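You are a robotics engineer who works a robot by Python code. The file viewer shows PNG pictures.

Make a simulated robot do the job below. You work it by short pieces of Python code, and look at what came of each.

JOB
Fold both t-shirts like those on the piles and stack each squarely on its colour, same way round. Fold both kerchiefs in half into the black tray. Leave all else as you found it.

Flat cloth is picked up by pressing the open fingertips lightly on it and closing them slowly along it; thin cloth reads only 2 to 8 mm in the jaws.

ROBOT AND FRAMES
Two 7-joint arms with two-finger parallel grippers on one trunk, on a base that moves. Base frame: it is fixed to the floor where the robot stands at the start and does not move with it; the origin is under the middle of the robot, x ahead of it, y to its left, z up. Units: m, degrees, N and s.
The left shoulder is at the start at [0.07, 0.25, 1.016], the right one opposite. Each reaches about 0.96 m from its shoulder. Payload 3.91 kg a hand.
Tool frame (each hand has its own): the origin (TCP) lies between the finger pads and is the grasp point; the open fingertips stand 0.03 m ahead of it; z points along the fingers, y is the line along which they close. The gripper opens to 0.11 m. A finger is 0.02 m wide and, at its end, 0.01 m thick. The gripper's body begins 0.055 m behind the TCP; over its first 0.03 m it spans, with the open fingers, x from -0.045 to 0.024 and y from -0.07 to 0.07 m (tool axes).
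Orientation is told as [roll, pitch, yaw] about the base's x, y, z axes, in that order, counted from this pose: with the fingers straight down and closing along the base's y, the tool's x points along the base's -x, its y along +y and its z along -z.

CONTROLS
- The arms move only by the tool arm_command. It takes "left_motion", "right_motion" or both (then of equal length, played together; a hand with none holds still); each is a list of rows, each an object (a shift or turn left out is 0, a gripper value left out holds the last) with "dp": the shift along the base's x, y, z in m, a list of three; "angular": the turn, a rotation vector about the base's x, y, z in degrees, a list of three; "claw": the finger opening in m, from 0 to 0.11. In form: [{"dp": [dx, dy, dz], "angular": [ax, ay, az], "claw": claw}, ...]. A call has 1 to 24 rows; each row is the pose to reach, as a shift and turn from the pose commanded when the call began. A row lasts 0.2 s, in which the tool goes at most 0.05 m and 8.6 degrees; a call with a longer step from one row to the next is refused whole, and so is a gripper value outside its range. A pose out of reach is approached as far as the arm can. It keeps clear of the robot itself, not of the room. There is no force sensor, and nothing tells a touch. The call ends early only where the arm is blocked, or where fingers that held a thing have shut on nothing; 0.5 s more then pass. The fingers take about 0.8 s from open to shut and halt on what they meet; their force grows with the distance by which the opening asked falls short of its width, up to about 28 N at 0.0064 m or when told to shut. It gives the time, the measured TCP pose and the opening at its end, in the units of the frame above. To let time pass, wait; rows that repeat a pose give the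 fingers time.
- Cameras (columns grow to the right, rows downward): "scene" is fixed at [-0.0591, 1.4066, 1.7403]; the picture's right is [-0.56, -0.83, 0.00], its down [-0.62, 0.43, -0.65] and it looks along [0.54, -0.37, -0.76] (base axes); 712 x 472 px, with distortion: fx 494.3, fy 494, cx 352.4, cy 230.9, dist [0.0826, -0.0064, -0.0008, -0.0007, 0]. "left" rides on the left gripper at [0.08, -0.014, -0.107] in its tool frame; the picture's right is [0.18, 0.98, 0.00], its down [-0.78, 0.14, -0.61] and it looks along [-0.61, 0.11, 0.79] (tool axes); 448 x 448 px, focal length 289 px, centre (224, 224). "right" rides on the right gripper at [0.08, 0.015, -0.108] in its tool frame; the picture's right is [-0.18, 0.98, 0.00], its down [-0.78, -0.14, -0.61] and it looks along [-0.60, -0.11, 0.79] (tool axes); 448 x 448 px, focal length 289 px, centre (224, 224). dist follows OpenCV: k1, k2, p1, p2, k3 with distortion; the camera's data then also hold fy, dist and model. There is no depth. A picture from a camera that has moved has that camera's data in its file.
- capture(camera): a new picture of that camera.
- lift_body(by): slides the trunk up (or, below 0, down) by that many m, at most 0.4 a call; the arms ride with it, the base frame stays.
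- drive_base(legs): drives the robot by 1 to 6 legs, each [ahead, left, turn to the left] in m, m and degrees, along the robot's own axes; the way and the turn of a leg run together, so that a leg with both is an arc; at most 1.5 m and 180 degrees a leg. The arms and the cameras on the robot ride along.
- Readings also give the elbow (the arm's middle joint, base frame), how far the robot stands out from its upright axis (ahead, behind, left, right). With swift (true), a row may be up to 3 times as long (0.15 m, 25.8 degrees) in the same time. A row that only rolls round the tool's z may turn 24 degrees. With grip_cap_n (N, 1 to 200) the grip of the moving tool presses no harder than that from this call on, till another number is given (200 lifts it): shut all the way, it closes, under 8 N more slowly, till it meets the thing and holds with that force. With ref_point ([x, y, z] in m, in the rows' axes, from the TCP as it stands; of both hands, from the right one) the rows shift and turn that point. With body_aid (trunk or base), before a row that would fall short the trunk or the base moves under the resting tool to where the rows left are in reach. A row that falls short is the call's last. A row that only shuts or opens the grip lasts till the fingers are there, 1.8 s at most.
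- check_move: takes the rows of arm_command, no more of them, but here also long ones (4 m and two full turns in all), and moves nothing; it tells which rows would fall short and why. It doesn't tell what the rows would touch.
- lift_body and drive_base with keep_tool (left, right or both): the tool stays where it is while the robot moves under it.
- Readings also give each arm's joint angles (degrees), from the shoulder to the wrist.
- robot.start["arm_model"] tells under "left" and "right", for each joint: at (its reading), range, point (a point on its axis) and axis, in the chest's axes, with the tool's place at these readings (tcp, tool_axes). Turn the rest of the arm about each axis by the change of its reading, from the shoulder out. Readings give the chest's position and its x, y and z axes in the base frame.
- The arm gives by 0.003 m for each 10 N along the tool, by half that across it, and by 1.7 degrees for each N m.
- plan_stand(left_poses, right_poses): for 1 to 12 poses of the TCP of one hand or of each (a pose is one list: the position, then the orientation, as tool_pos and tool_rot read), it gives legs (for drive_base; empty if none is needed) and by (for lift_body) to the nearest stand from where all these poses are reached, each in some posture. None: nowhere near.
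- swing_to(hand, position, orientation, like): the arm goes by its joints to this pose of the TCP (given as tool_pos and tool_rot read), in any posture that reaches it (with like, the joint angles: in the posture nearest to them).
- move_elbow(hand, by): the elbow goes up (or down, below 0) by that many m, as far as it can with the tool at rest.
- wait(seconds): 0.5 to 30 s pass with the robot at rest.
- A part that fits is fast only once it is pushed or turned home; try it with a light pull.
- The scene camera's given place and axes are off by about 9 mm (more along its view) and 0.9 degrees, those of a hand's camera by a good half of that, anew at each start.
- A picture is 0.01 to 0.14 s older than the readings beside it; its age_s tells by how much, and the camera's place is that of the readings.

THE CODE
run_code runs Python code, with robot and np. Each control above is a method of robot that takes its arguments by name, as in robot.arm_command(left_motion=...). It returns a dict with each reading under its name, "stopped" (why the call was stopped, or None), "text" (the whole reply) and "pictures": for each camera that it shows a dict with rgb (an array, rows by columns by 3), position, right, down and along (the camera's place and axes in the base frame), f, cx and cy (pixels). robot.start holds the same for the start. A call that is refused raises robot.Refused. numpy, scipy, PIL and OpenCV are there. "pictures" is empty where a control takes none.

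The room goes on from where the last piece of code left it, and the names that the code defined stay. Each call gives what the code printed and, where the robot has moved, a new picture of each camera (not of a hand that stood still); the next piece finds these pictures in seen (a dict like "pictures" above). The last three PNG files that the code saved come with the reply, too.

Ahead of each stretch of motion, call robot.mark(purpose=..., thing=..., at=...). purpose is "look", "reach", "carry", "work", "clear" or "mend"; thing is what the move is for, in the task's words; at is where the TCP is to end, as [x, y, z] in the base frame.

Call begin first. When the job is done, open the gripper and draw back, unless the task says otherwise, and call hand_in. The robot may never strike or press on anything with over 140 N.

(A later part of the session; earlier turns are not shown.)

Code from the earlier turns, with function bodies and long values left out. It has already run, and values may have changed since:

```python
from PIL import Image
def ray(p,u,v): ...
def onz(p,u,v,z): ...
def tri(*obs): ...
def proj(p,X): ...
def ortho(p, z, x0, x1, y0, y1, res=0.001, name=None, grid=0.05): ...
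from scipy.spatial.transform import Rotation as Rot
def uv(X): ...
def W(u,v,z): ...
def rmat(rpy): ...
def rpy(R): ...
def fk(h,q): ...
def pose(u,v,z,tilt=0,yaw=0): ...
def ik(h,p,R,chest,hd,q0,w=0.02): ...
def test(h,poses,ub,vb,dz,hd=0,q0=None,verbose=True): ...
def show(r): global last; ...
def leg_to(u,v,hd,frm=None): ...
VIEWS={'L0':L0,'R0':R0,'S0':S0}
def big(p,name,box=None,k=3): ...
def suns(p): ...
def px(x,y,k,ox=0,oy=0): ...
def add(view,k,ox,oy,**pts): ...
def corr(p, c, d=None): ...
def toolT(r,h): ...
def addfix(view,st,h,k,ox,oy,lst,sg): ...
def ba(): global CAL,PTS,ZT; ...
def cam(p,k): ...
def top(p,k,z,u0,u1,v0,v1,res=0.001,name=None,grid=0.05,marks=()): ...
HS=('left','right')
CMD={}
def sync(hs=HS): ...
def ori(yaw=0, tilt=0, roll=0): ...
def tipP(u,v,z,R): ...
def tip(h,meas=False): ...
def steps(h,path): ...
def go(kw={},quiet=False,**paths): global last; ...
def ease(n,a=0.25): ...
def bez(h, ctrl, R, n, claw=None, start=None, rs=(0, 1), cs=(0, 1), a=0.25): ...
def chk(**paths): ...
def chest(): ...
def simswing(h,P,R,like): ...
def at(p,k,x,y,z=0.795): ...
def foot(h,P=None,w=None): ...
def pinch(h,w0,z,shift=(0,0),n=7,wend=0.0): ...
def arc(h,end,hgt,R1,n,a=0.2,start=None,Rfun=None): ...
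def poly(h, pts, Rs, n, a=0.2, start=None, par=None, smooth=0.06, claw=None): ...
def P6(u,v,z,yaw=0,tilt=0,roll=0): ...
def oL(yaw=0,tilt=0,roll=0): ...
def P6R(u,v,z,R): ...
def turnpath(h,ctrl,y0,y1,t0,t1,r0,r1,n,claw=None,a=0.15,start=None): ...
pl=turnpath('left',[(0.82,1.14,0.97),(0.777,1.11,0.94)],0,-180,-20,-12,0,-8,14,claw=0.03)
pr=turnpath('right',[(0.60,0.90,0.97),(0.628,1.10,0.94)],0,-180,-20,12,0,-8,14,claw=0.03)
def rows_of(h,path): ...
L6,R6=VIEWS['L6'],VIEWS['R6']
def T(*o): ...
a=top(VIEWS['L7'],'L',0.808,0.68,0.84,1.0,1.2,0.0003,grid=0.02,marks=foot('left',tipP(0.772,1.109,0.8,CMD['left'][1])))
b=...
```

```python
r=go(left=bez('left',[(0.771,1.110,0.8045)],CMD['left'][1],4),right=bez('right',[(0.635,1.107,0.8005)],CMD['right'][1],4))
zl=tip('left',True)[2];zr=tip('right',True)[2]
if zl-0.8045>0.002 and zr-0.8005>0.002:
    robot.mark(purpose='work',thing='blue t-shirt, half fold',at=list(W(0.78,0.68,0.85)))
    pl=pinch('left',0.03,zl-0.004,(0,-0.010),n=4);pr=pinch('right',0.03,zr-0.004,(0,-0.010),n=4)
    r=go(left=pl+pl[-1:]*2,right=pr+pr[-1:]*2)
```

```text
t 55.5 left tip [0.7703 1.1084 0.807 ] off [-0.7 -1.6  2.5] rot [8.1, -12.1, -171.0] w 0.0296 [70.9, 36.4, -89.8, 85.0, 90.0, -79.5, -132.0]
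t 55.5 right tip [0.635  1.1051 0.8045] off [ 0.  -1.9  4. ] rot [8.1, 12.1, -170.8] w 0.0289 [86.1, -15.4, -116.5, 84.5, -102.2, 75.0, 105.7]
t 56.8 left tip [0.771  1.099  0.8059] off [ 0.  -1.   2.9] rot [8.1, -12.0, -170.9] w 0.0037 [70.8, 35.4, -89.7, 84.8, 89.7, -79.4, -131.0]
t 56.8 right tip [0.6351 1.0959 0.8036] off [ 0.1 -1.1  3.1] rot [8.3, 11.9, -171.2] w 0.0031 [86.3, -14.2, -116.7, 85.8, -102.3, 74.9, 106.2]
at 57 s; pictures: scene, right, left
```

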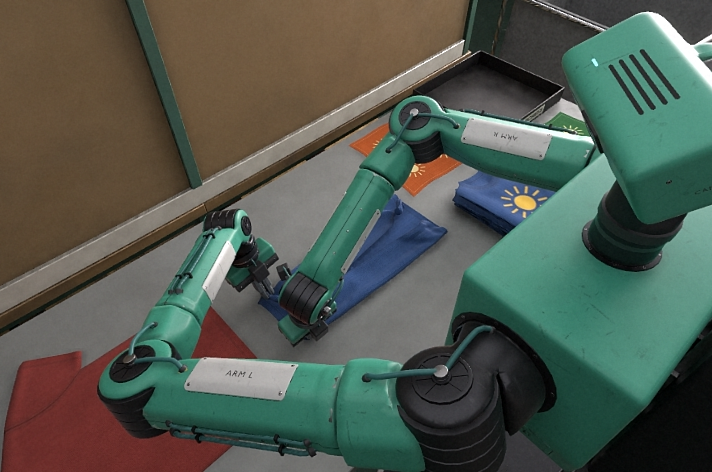

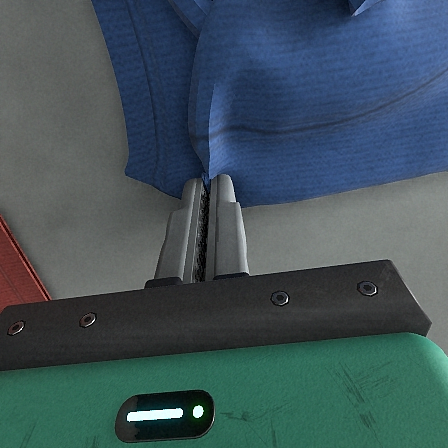

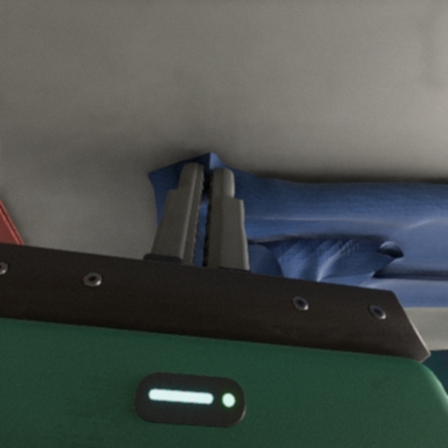

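```python
pl=poly('left',[(0.774,1.01,0.905),(0.777,0.90,0.992)],[oL(0,-12,-4),oL(0,-12,0)],10,par=[0.5,1],smooth=0.15)
pr=poly('right',[(0.635,1.01,0.902),(0.636,0.90,0.989)],[oL(0,12,-4),oL(0,12,0)],10,par=[0.5,1],smooth=0.15)
if chk(left=pl,right=pr): r=go(left=pl,right=pr)
sc=robot.capture(camera='scene')['pictures']['scene']
big(sc,'c.png',(220,120,480,340),5)
```

```text
left 10 max step [0.035 1.   ]
right 10 max step [0.035 1.   ]
   every row is in reach
t 59.9 left tip [0.7774 0.8991 0.9922] off [ 0.4 -0.9  0.2] rot [0.1, -12.0, -171.1] w 0.0034 [87.1, 9.8, -86.0, 75.9, 97.2, -97.3, -113.2]
t 59.9 right tip [0.6359 0.8975 0.9891] off [-0.1 -2.5  0.1] rot [0.2, 11.9, -171.1] w 0.0031 [106.0, 22.6, -107.0, 123.9, -95.8, 75.5, 101.6]
at 60 s; pictures: scene, right, left, c.png
```

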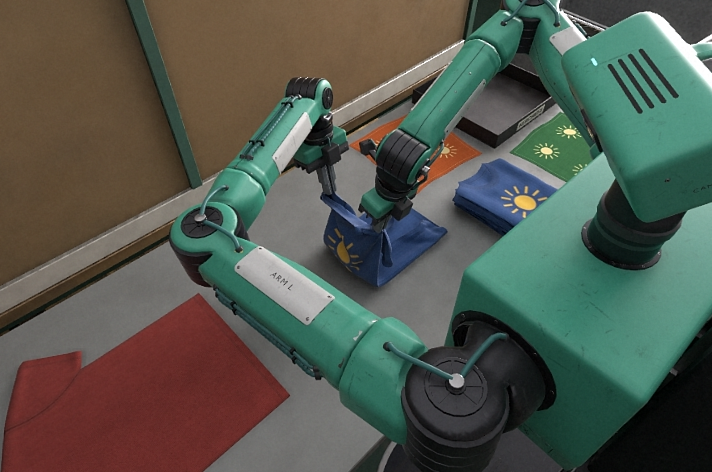

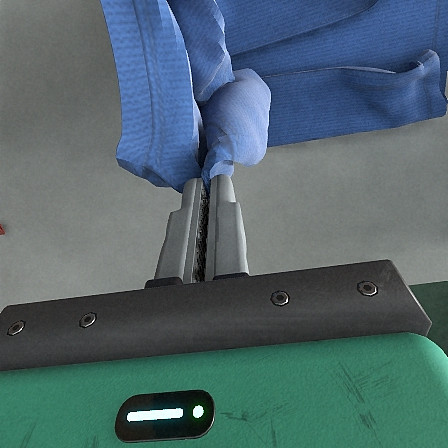

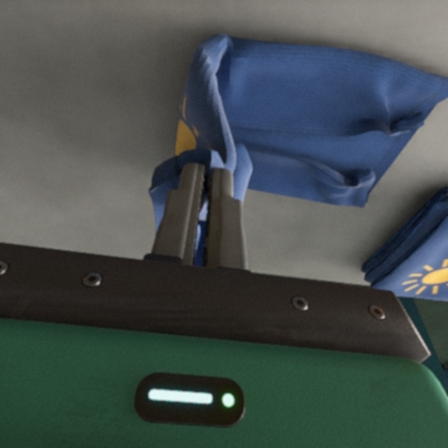

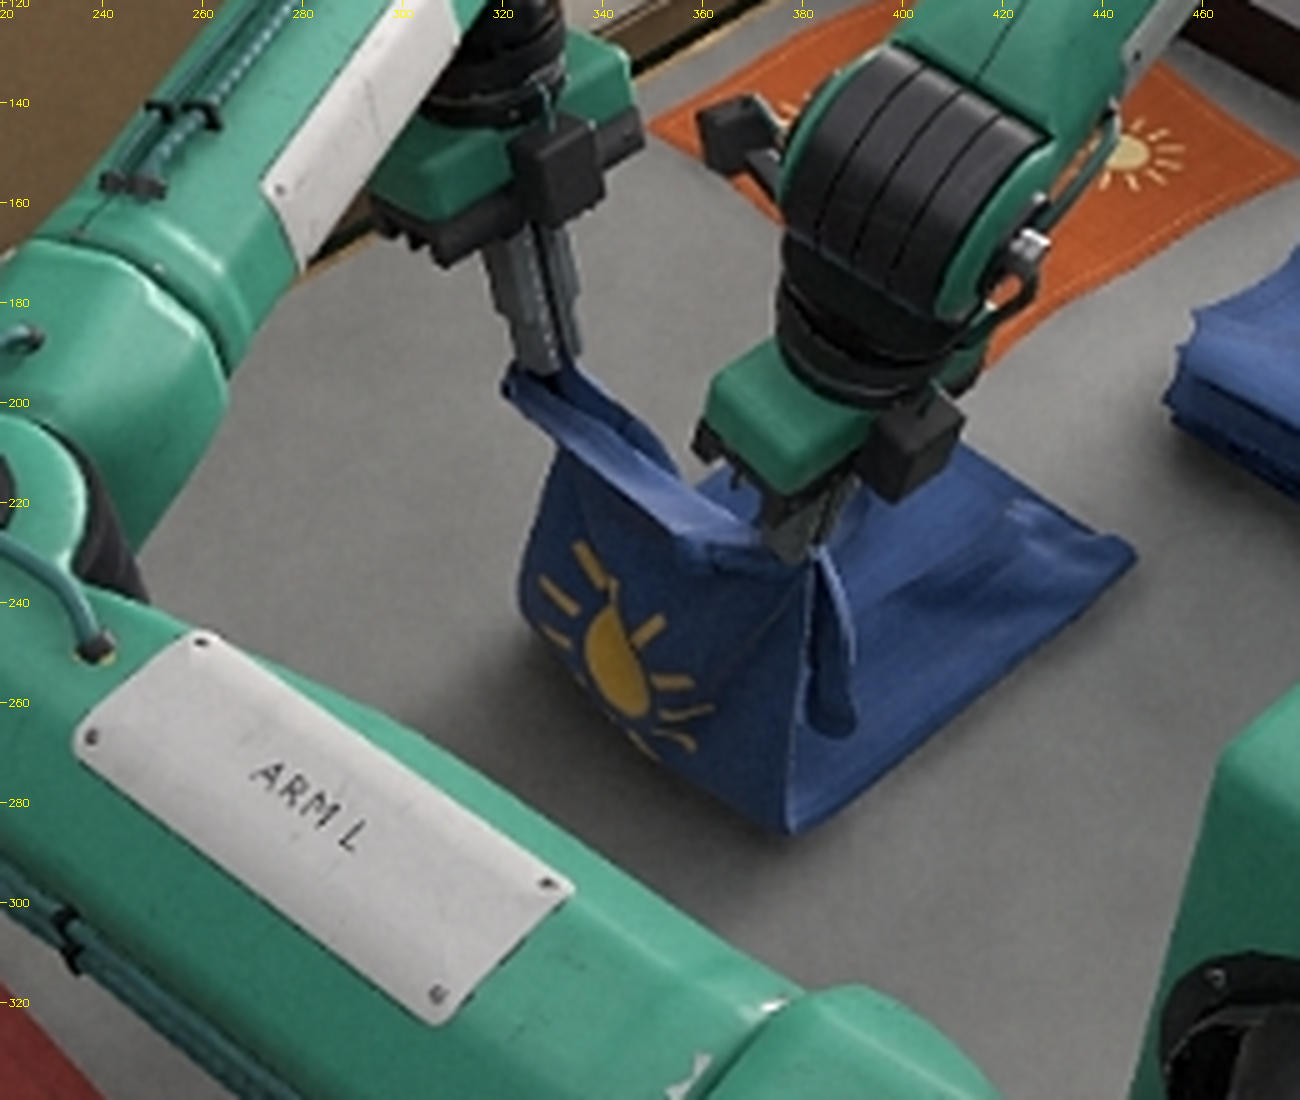

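```python
big(seen['right'],'a.png',(60,0,448,220),3);big(seen['left'],'b.png',(120,10,448,240),4);big(sc,'c.png',(310,180,450,300),9)
print(uv(cam(seen['right'],'R')['position']),uv(cam(seen['left'],'L')['position']))
print(at(sc,'S',378,286.5,0.802),at(sc,'S',324,240,0.805),at(sc,'S',447,231,0.802))
```

```text
[0.6871 0.8779 1.1399] [0.8833 0.903  1.1091]
[0.616 0.905 0.802] [0.8057 0.9054 0.805 ] [0.6185 0.6568 0.802 ]
at 60 s; pictures: a.png, b.png, c.png
```

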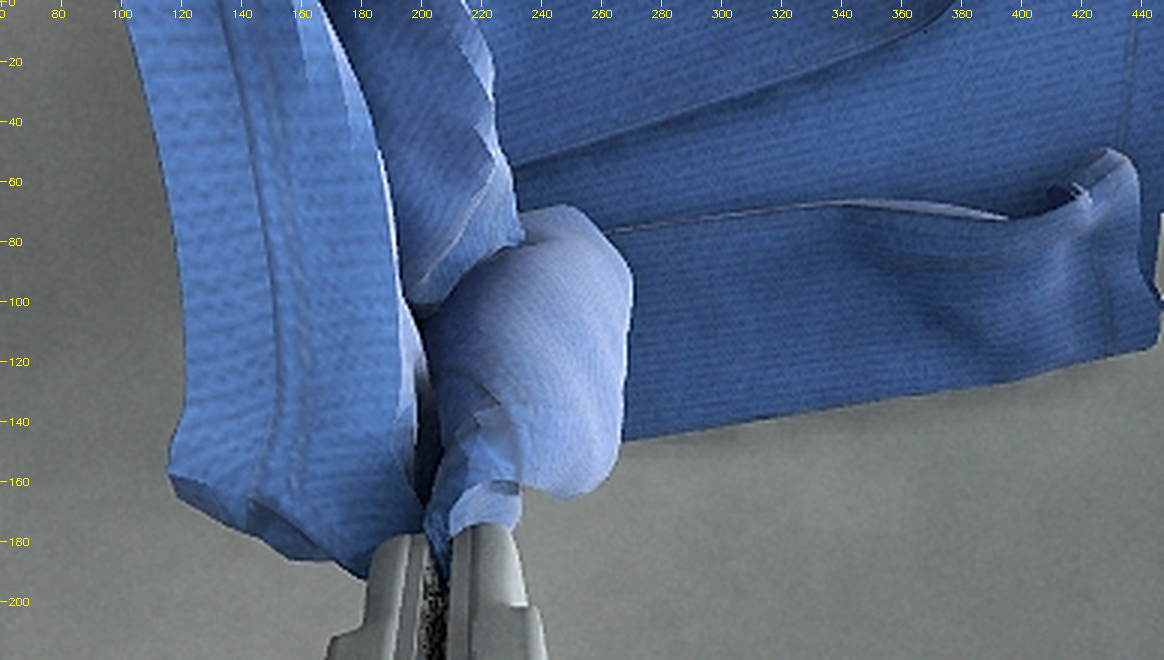

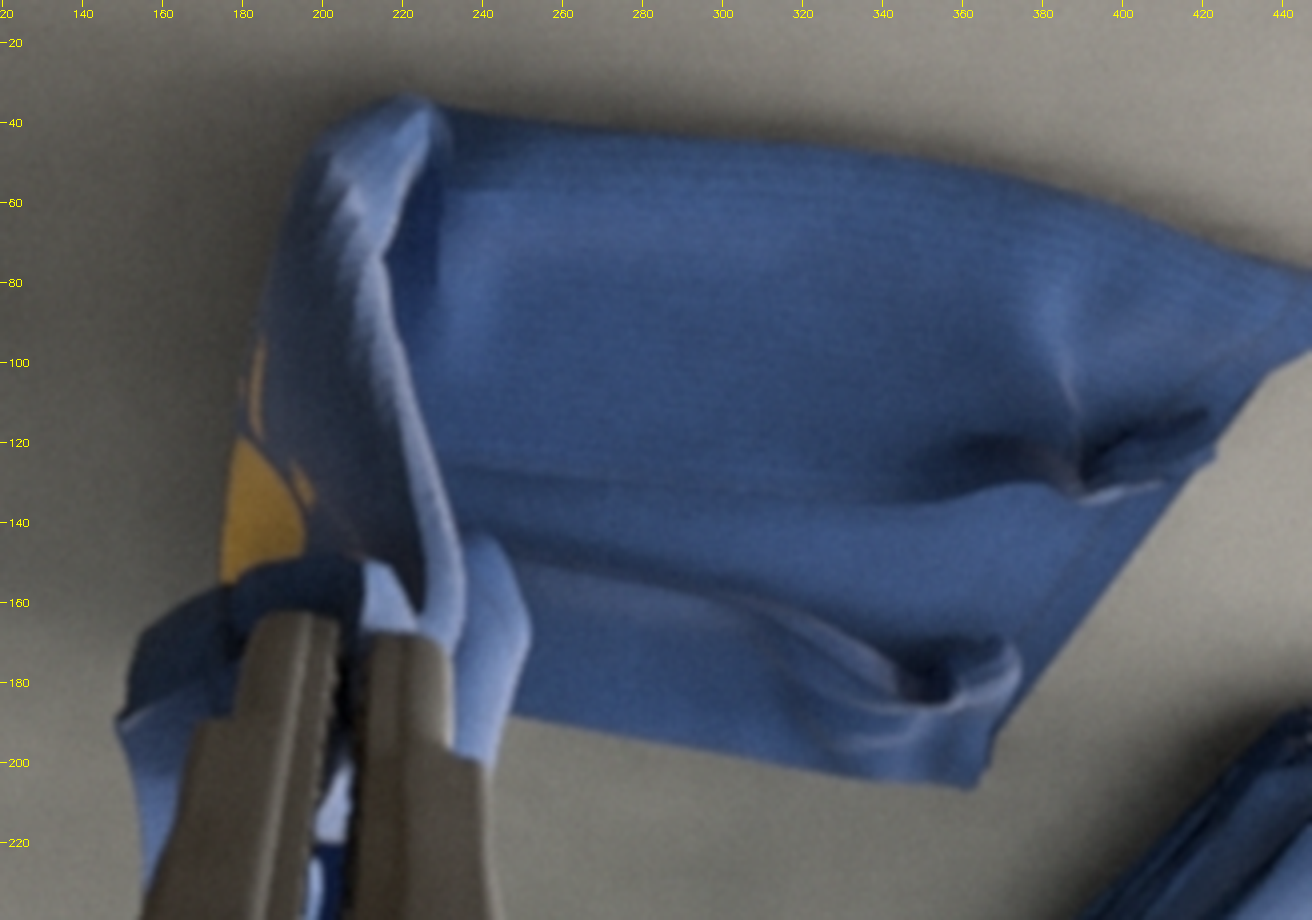

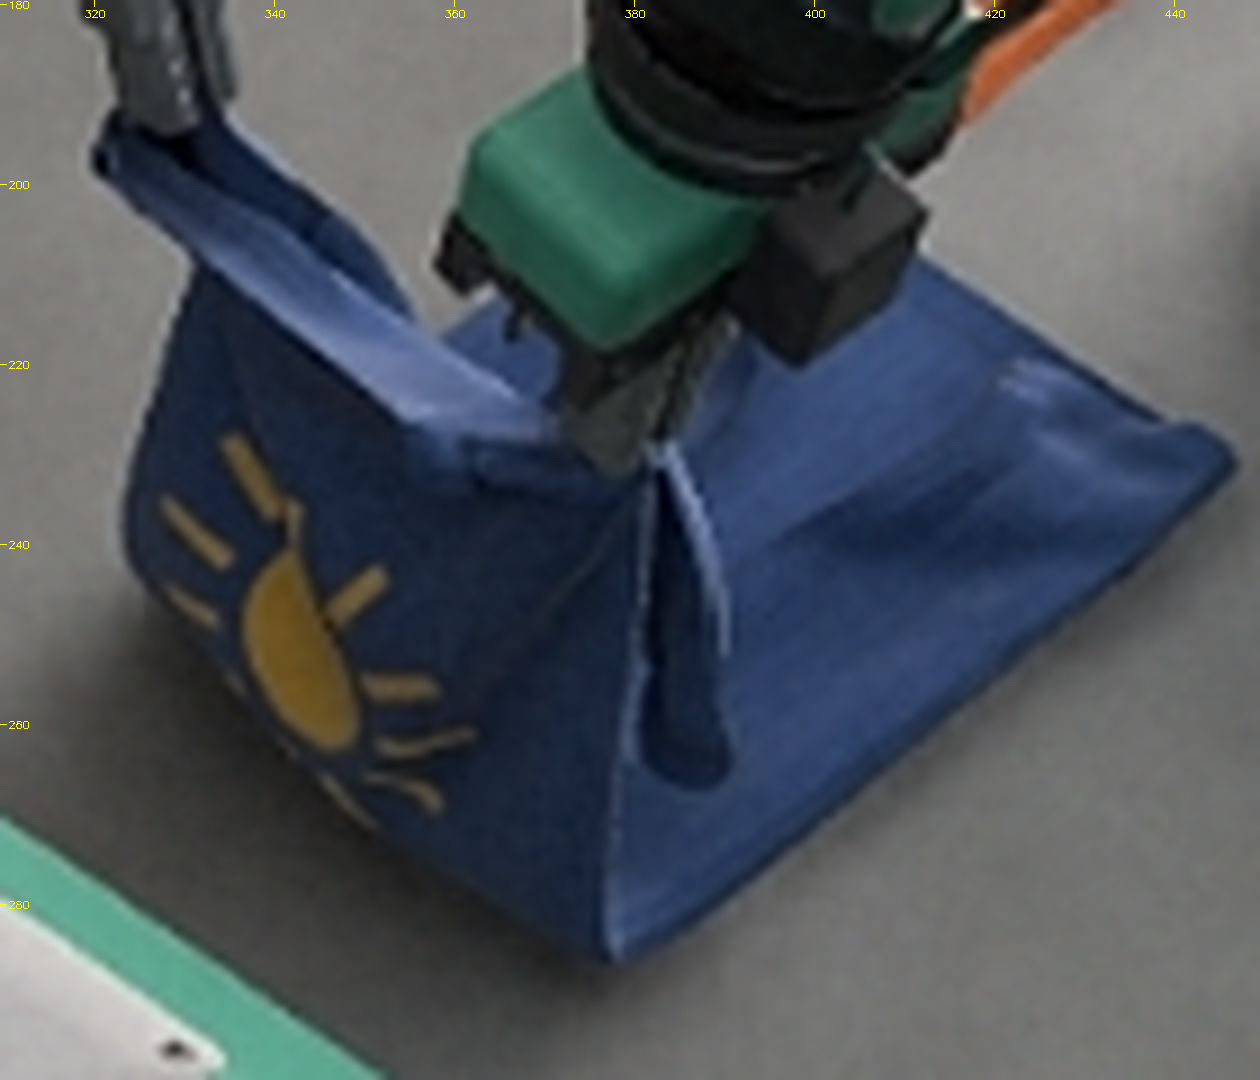

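```python
show(robot.drive_base(legs=[leg_to(0.155,0.68,0)],keep_tool='both'))
print(tip('left',True)-tip('left'),tip('right',True)-tip('right'));sync()
pl=poly('left',[(0.785,0.735,0.828)],[oL(0,-12,28)],10)
pr=poly('right',[(0.636,0.735,0.825)],[oL(0,12,28)],10)
if chk(left=pl,right=pr): r=go(left=pl,right=pr)
sc=robot.capture(camera='scene')['pictures']['scene']
big(sc,'c.png',(280,140,500,320),6)
```

```text
t 67.1 stopped None
  left [0.7841 0.8983 1.0219] [0.2, -12.2, -171.0] w 0.0034 [86.8, 37.7, -85.6, 85.4, 96.3, -100.1, -131.2]
  right [0.6297 0.8971 1.0186] [0.1, 12.2, -171.0] w 0.0031 [101.6, -12.5, -101.8, 86.6, -90.1, 78.3, 99.0]
  base [0.1554 0.6778] 9.0 chest z 1.2137
[ 0.0007 -0.0018  0.0006] [ 0.     -0.0029  0.0003]
left 10 max step [0.031 3.525]
right 10 max step [0.031 3.513]
   every row is in reach
t 70.3 left tip [0.7851 0.7329 0.8286] off [ 0.1 -2.1  0.6] rot [-27.8, -12.0, -171.3] w 0.0034 [78.2, 1.8, -101.9, 58.2, 80.7, -103.0, -124.7]
t 70.3 right tip [0.6366 0.7333 0.8252] off [ 0.6 -1.7  0.2] rot [-28.0, 12.2, -171.0] w 0.0031 [83.1, 22.9, -114.3, 112.5, -126.7, 41.9, 102.6]
at 70 s; pictures: scene, right, left, c.png
```

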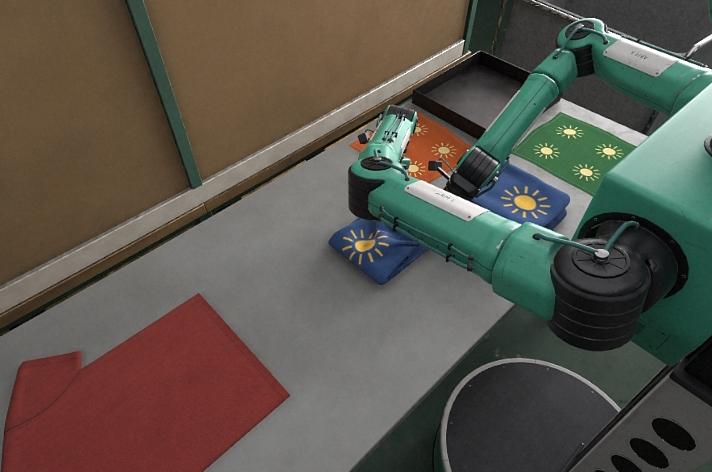

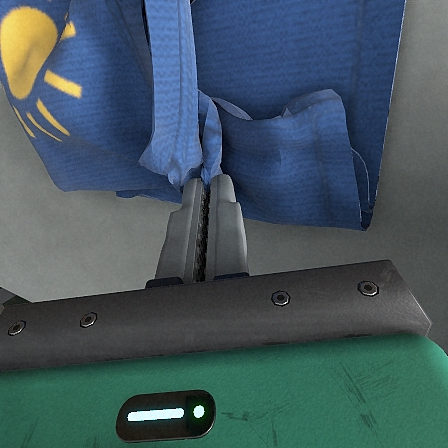

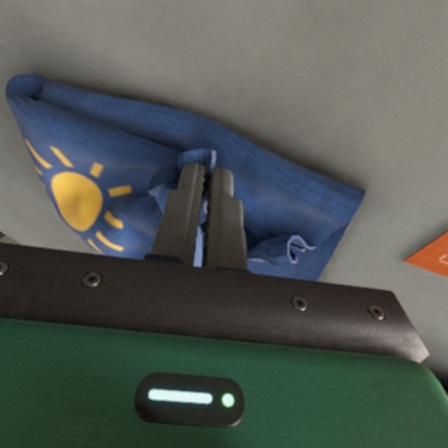

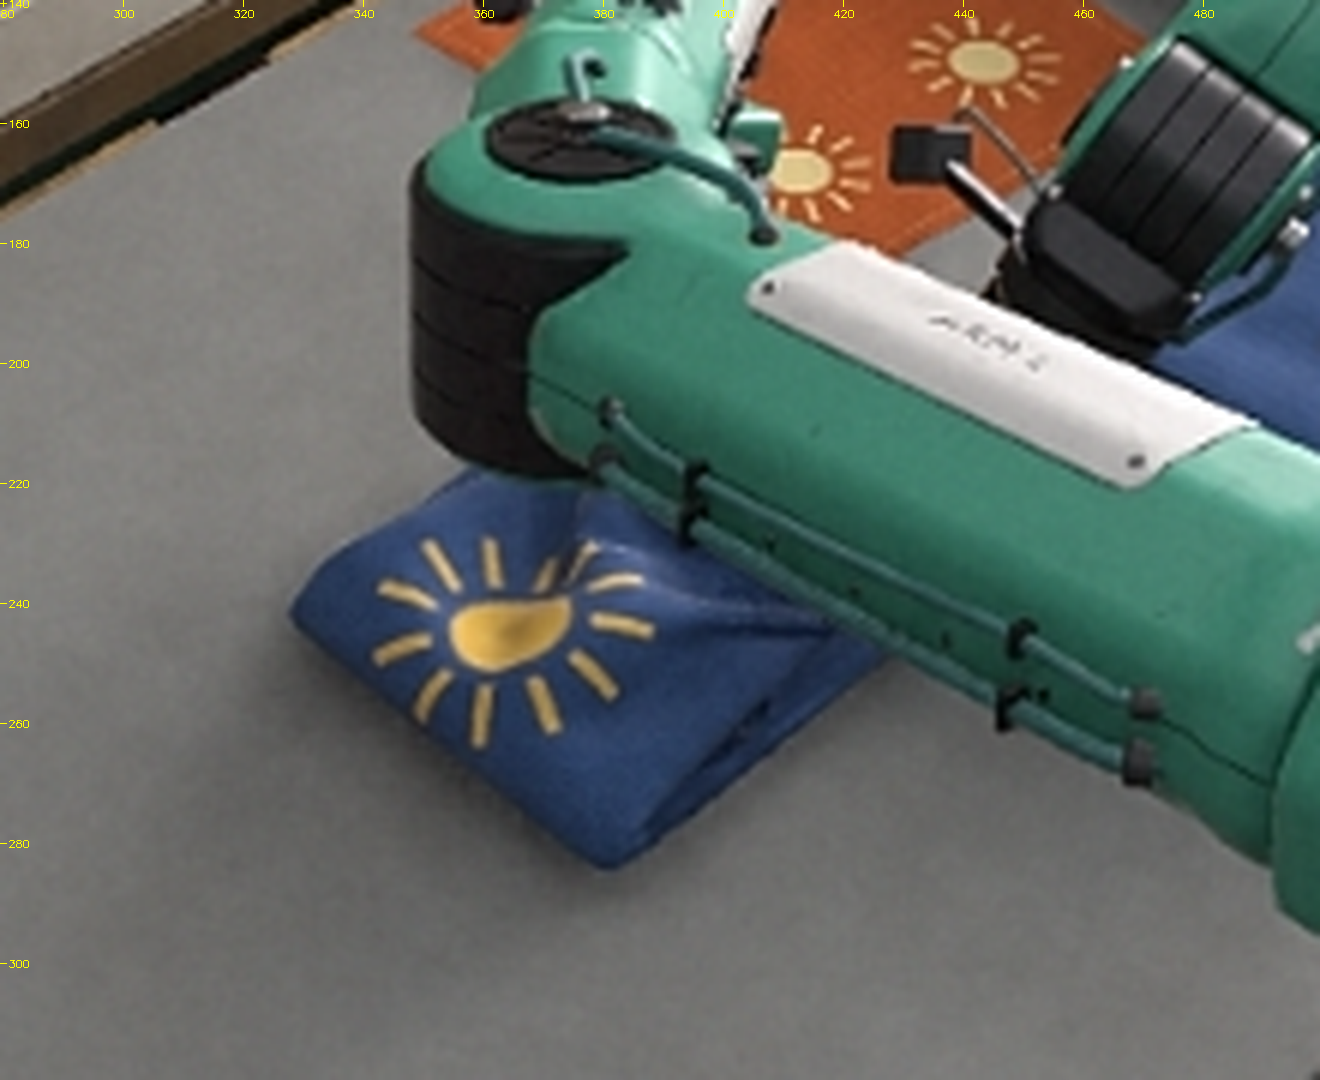

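```python
pl=[tipP(0.785,0.727,0.829,oL(0,-12,30))+(0.0,),tipP(0.785,0.722,0.833,oL(0,-12,30))+(0.025,),tipP(0.785,0.717,0.840,oL(0,-12,28))+(0.05,)]
pr=[tipP(0.636,0.727,0.826,oL(0,12,30))+(0.0,),tipP(0.636,0.722,0.830,oL(0,12,30))+(0.025,),tipP(0.636,0.717,0.837,oL(0,12,28))+(0.05,)]
pl+=bez('left',[(0.785,0.70,0.855),(0.785,0.69,0.89)],oL(0,-12,8),5,claw=0.07,start=pl[-1][:2])
pr+=bez('right',[(0.636,0.70,0.852),(0.636,0.69,0.89)],oL(0,12,8),5,claw=0.07,start=pr[-1][:2])
if chk(left=pl,right=pr): r=go(left=pl,right=pr)
```

```text
left 8 max step [0.015 5.333]
right 8 max step [0.016 5.333]
   every row is in reach
t 72.4 left tip [0.785  0.6878 0.8907] off [ 0.  -2.2  0.7] rot [-8.3, -12.0, -171.1] w 0.0704 [79.9, 7.7, -90.2, 66.3, 87.1, -97.7, -121.6]
t 72.4 right tip [0.6359 0.6885 0.8904] off [-0.1 -1.5  0.4] rot [-8.1, 12.0, -170.9] w 0.07 [97.1, 18.5, -115.1, 116.4, -109.2, 60.7, 102.7]
at 72 s; pictures: scene, right, left
```

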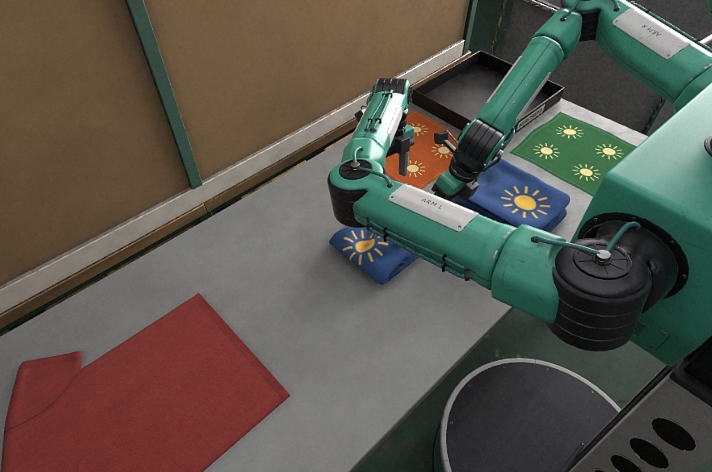

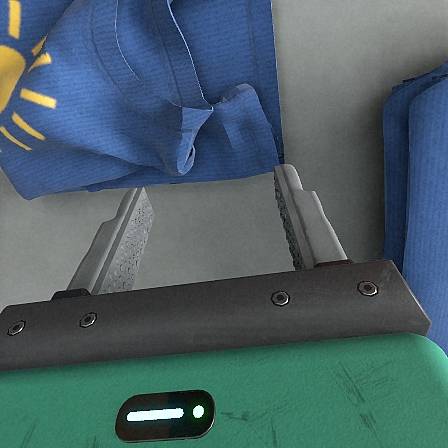

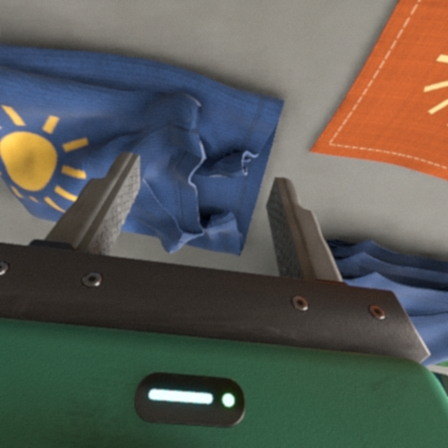

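```python
L8,R8=seen['left'],seen['right']
a=top(L8,'L',0.812,0.58,0.85,0.62,0.93,0.0005,grid=0.02);b=top(R8,'R',0.812,0.58,0.85,0.62,0.93,0.0005,grid=0.02)
Image.fromarray(np.hstack([a[:540],b[:540]])).save('a.png')
big(L8,'b.png',(0,30,300,270),4);big(R8,'c.png',(0,0,300,220),4)
```

```text
at 72 s; pictures: a.png, b.png, c.png
```

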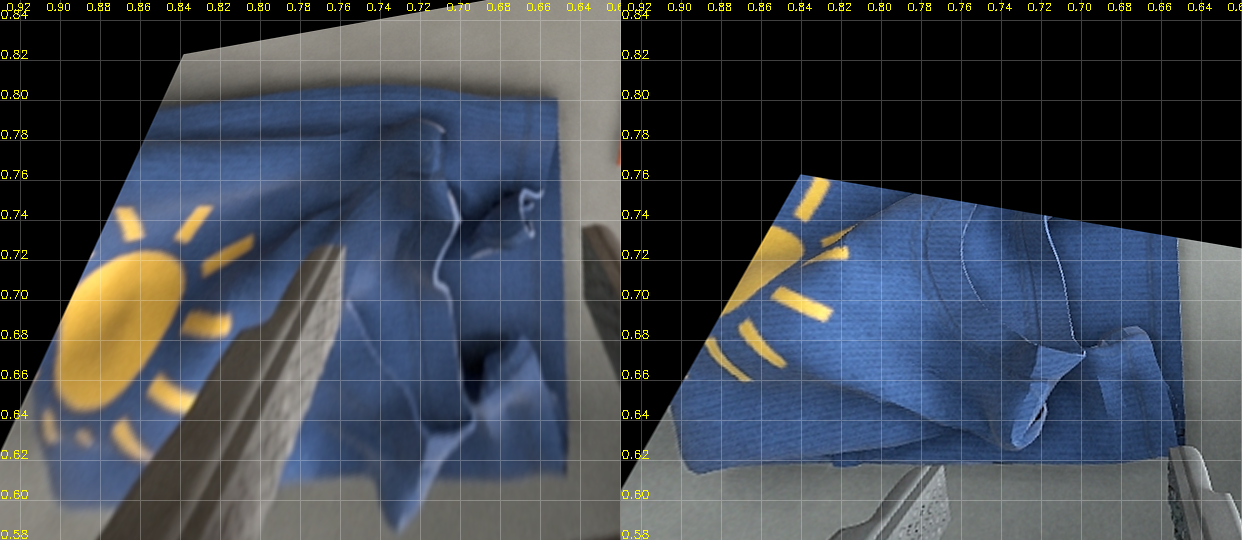

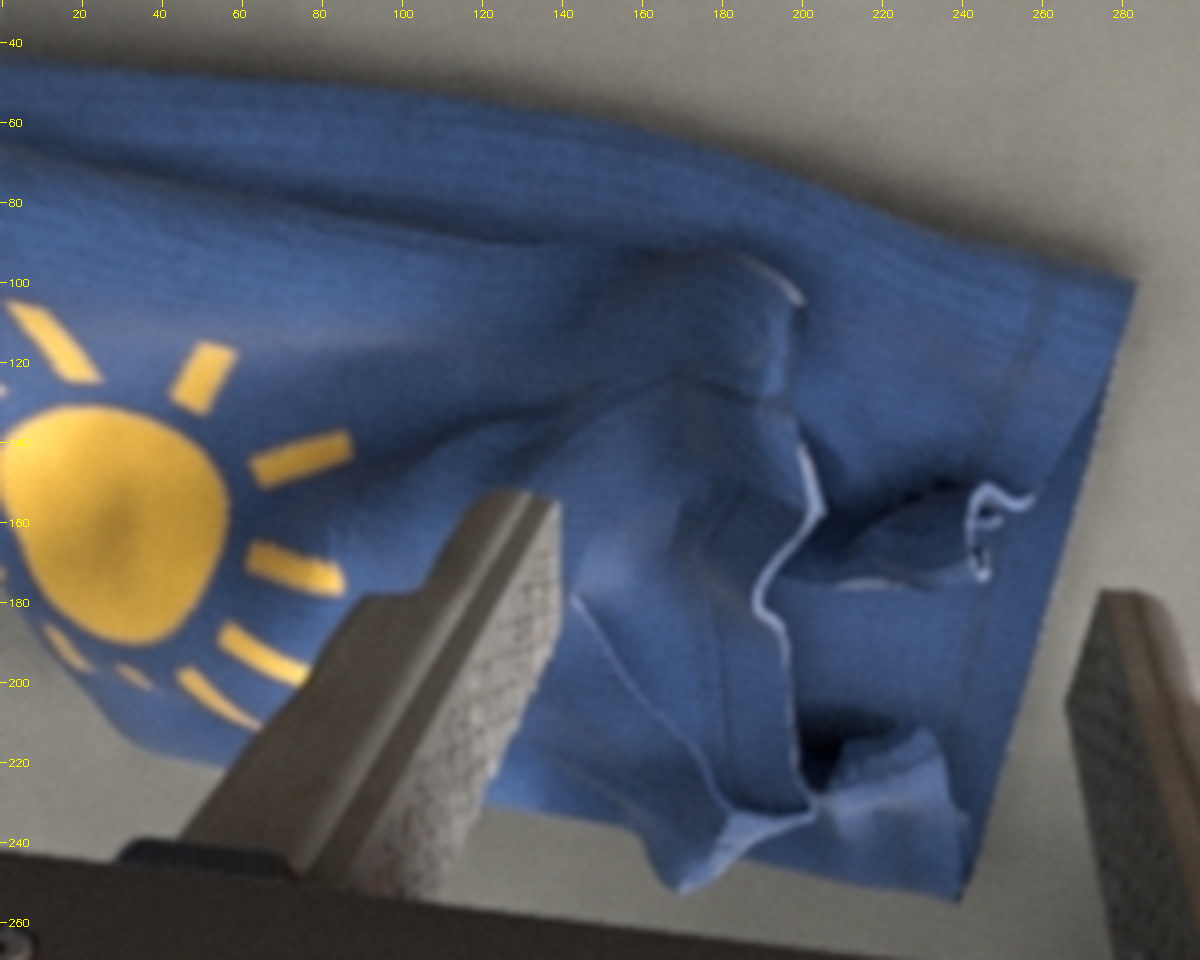

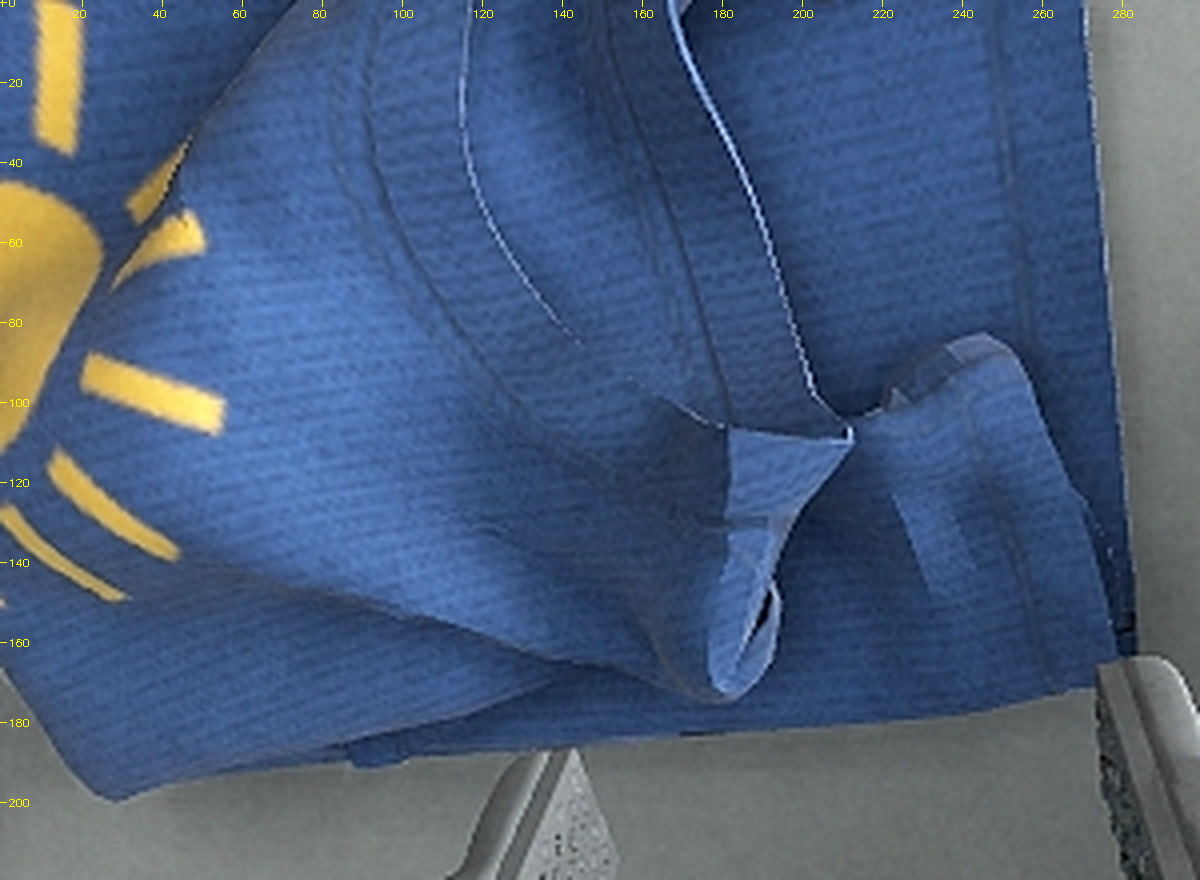

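```python
S8=seen['scene']
print('sun',T((L8,'L',26,160),(S8,'S',365,245)))
print('near neck',T((L8,'L',204,232),(R8,'R',211,108)))
print('near shoulder',T((L8,'L',170,251),(R8,'R',181,173)))
print('front collar',T((L8,'L',183,233),(R8,'R',181,106)))
print('hem near',T((L8,'L',240,254),(R8,'R',282,168)))
print('hem flap corner',T((L8,'L',230,212),(R8,'R',245,84)))
print('ray',T((L8,'L',85,175),(R8,'R',54,103)),T((L8,'L',87,140),(R8,'R',48,56)))
print('crease corners',T((R8,'R',28,199),(S8,'S',381,284)),at(S8,'S',329,242,0.81))
big(S8,'c.png',(310,200,430,300),9)
```

```text
sun (array([0.7088, 0.8561, 0.8299]), [0.0013, 0.0013])
near neck (array([0.6757, 0.6911, 0.8396]), [0.002, 0.002])
near shoulder (array([0.6349, 0.7214, 0.8417]), [0.0001, 0.0001])
front collar (array([0.6797, 0.7084, 0.8491]), [0.0014, 0.0014])
hem near (array([0.6262, 0.6487, 0.8194]), [0.0011, 0.0011])
hem flap corner (array([0.6866, 0.6708, 0.8168]), [0.0013, 0.0013])
ray (array([0.6928, 0.8148, 0.8201]), [0.0044, 0.0044]) (array([0.7249, 0.8125, 0.8093]), [0.0058, 0.0058])
crease corners (array([0.6131, 0.8974, 0.8069]), [0.0008, 0.0008]) [0.789  0.9033 0.81  ]
at 72 s; pictures: c.png
```

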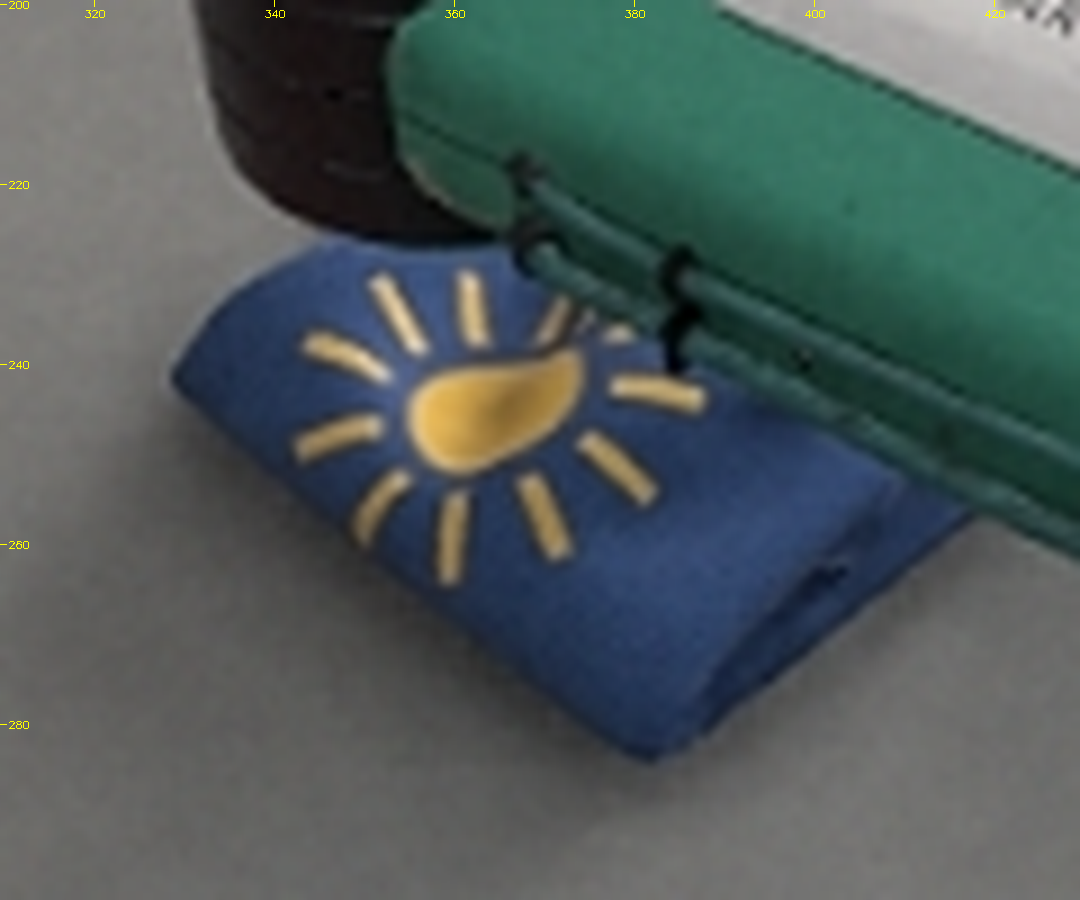

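```python
for n,q in dict(farcorner=(200,105),farcorner0=(183,93),farneck=(205,157),collar=(189,181),lump=(246,151),hemfar=(283,100)).items():
    print(n,[tuple(at(L8,'L',*q,z)[:2]) for z in(0.805,0.815,0.825,0.835,0.845)])
print(uv(cam(L8,'L')['position']),uv(cam(R8,'R')['position']))
print(T((L8,'L',189,181),(R8,'R',167,2)))
```

```text
farcorner [(np.float64(0.7807), np.float64(0.7094)), (np.float64(0.7861), np.float64(0.7076)), (np.float64(0.7916), np.float64(0.7057)), (np.float64(0.797), np.float64(0.7038)), (np.float64(0.8025), np.float64(0.702))]
farcorner0 [(np.float64(0.7868), np.float64(0.7226)), (np.float64(0.792), np.float64(0.7201)), (np.float64(0.7971), np.float64(0.7176)), (np.float64(0.8023), np.float64(0.7151)), (np.float64(0.8075), np.float64(0.7126))]
farneck [(np.float64(0.7351), np.float64(0.7013)), (np.float64(0.7428), np.float64(0.6998)), (np.float64(0.7505), np.float64(0.6984)), (np.float64(0.7582), np.float64(0.6969)), (np.float64(0.7659), np.float64(0.6955))]
collar [(np.float64(0.7035), np.float64(0.7138)), (np.float64(0.7128), np.float64(0.7118)), (np.float64(0.7221), np.float64(0.7097)), (np.float64(0.7314), np.float64(0.7076)), (np.float64(0.7406), np.float64(0.7055))]
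lump [(np.float64(0.7502), np.float64(0.6681)), (np.float64(0.7572), np.float64(0.6683)), (np.float64(0.7642), np.float64(0.6685)), (np.float64(0.7711), np.float64(0.6687)), (np.float64(0.7781), np.float64(0.6688))]
hemfar [(np.float64(0.7979), np.float64(0.6514)), (np.float64(0.8025), np.float64(0.6524)), (np.float64(0.8071), np.float64(0.6534)), (np.float64(0.8117), np.float64(0.6544)), (np.float64(0.8163), np.float64(0.6555))]
[0.891  0.6719 1.0071] [0.688  0.6494 1.0372]
(array([0.7349, 0.7084, 0.8394]), [0.0017, 0.0017])
at 72 s; pictures: none, as the robot has not moved
```

```python
robot.mark(purpose='mend',thing='blue t-shirt, collar short of the hem',at=list(W(0.785,0.715,0.85)))
pl=bez('left',[(0.784,0.7125,0.87),(0.784,0.7125,0.819)],oL(0,-12,-4),6,claw=0.045)
pr=bez('right',[(0.638,0.7195,0.87),(0.638,0.7195,0.817)],oL(0,12,-4),6,claw=0.045)
if chk(left=pl,right=pr): r=go(left=pl,right=pr)
```

```text
left 6 max step [0.017 2.667]
right 6 max step [0.019 2.667]
   every row is in reach
t 73.9 left tip [0.7843 0.7113 0.8195] off [ 0.3 -1.2  0.5] rot [4.0, -12.1, -171.1] w 0.0456 [72.3, 15.1, -88.1, 68.9, 87.0, -85.1, -126.2]
t 73.9 right tip [0.6375 0.7185 0.8161] off [-0.5 -1.  -0.9] rot [3.8, 12.0, -171.1] w 0.0452 [91.2, 4.8, -119.9, 103.9, -108.8, 67.4, 106.2]
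at 74 s; pictures: scene, right, left
```

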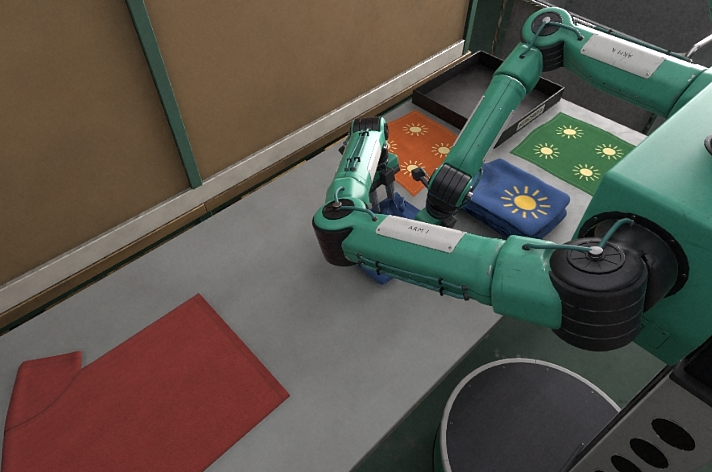

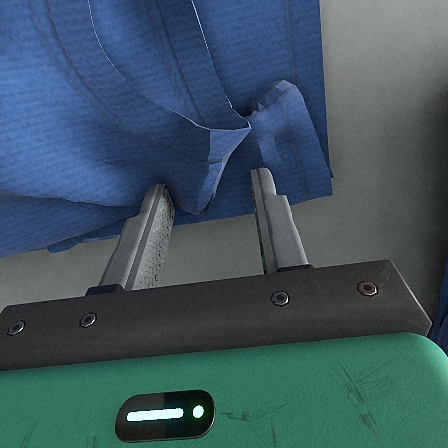

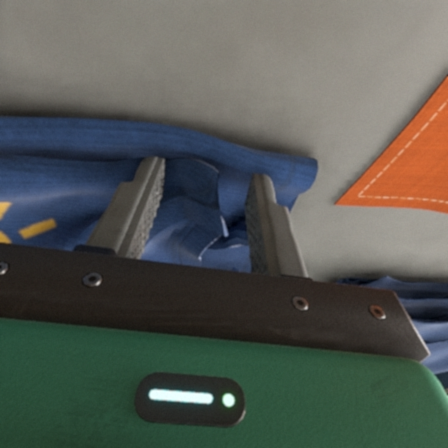

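```python
pl=pinch('left',0.045,0.818,(0,0.012),n=5);pr=pinch('right',0.045,0.817,(0,0.012),n=5)
r=go(left=pl+pl[-1:]*2,right=pr+pr[-1:]*2)
```

```text
t 75.6 left tip [0.7842 0.7231 0.8184] off [ 0.2 -1.4  0.4] rot [3.8, -12.1, -171.0] w 0.0031 [72.1, 16.5, -88.0, 69.9, 86.8, -85.2, -126.6]
t 75.6 right tip [0.638  0.7303 0.8174] off [ 0.  -1.2  0.4] rot [3.9, 11.8, -171.1] w 0.0031 [90.8, 3.4, -119.2, 102.3, -108.0, 67.9, 105.7]
at 76 s; pictures: scene, right, left
```

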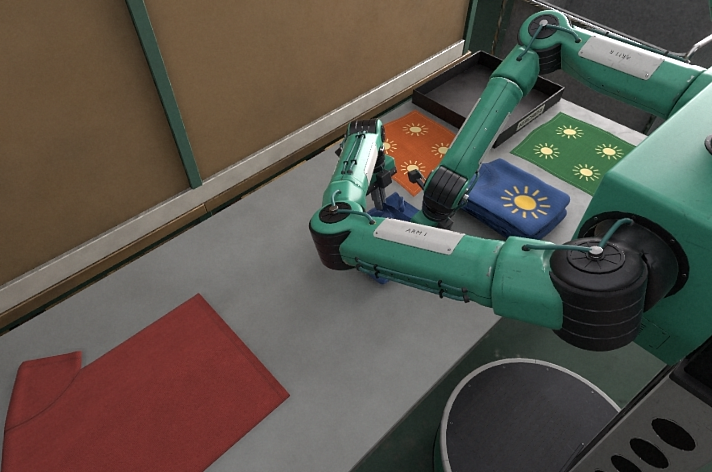

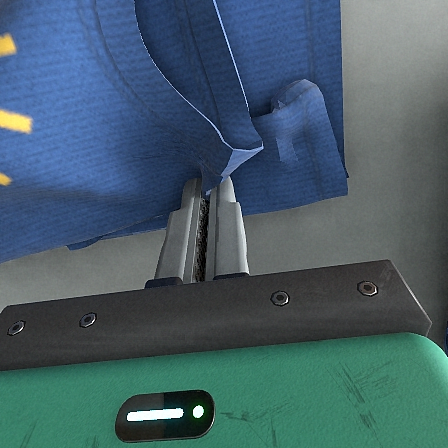

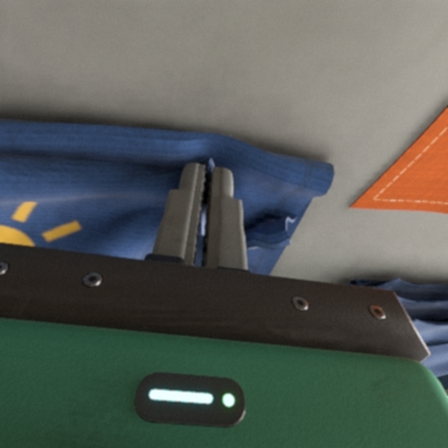

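```python
pl=poly('left',[(0.790,0.742,0.875),(0.792,0.693,0.826)],[oL(0,-12,8),oL(0,-12,25)],9,par=[0.45,1],smooth=0.08)
pr=poly('right',[(0.634,0.746,0.873),(0.633,0.696,0.824)],[oL(0,12,8),oL(0,12,25)],9,par=[0.45,1],smooth=0.08)
if chk(left=pl,right=pr): r=go(left=pl,right=pr)
sc=robot.capture(camera='scene')['pictures']['scene']
big(sc,'c.png',(310,170,480,300),8)
```

```text
left 9 max step [0.02  4.293]
right 9 max step [0.02  4.293]
   every row is in reach
t 77.8 left tip [0.7922 0.6909 0.8264] off [ 0.2 -2.1  0.4] rot [-25.1, -12.0, -171.1] w 0.0027 [77.3, -3.6, -100.2, 50.7, 81.1, -101.9, -126.3]
t 77.8 right tip [0.6326 0.6945 0.8238] off [-0.4 -1.5 -0.2] rot [-25.0, 12.0, -170.8] w 0.0031 [85.4, 26.7, -116.6, 115.7, -125.7, 43.0, 101.4]
at 78 s; pictures: scene, right, left, c.png
```

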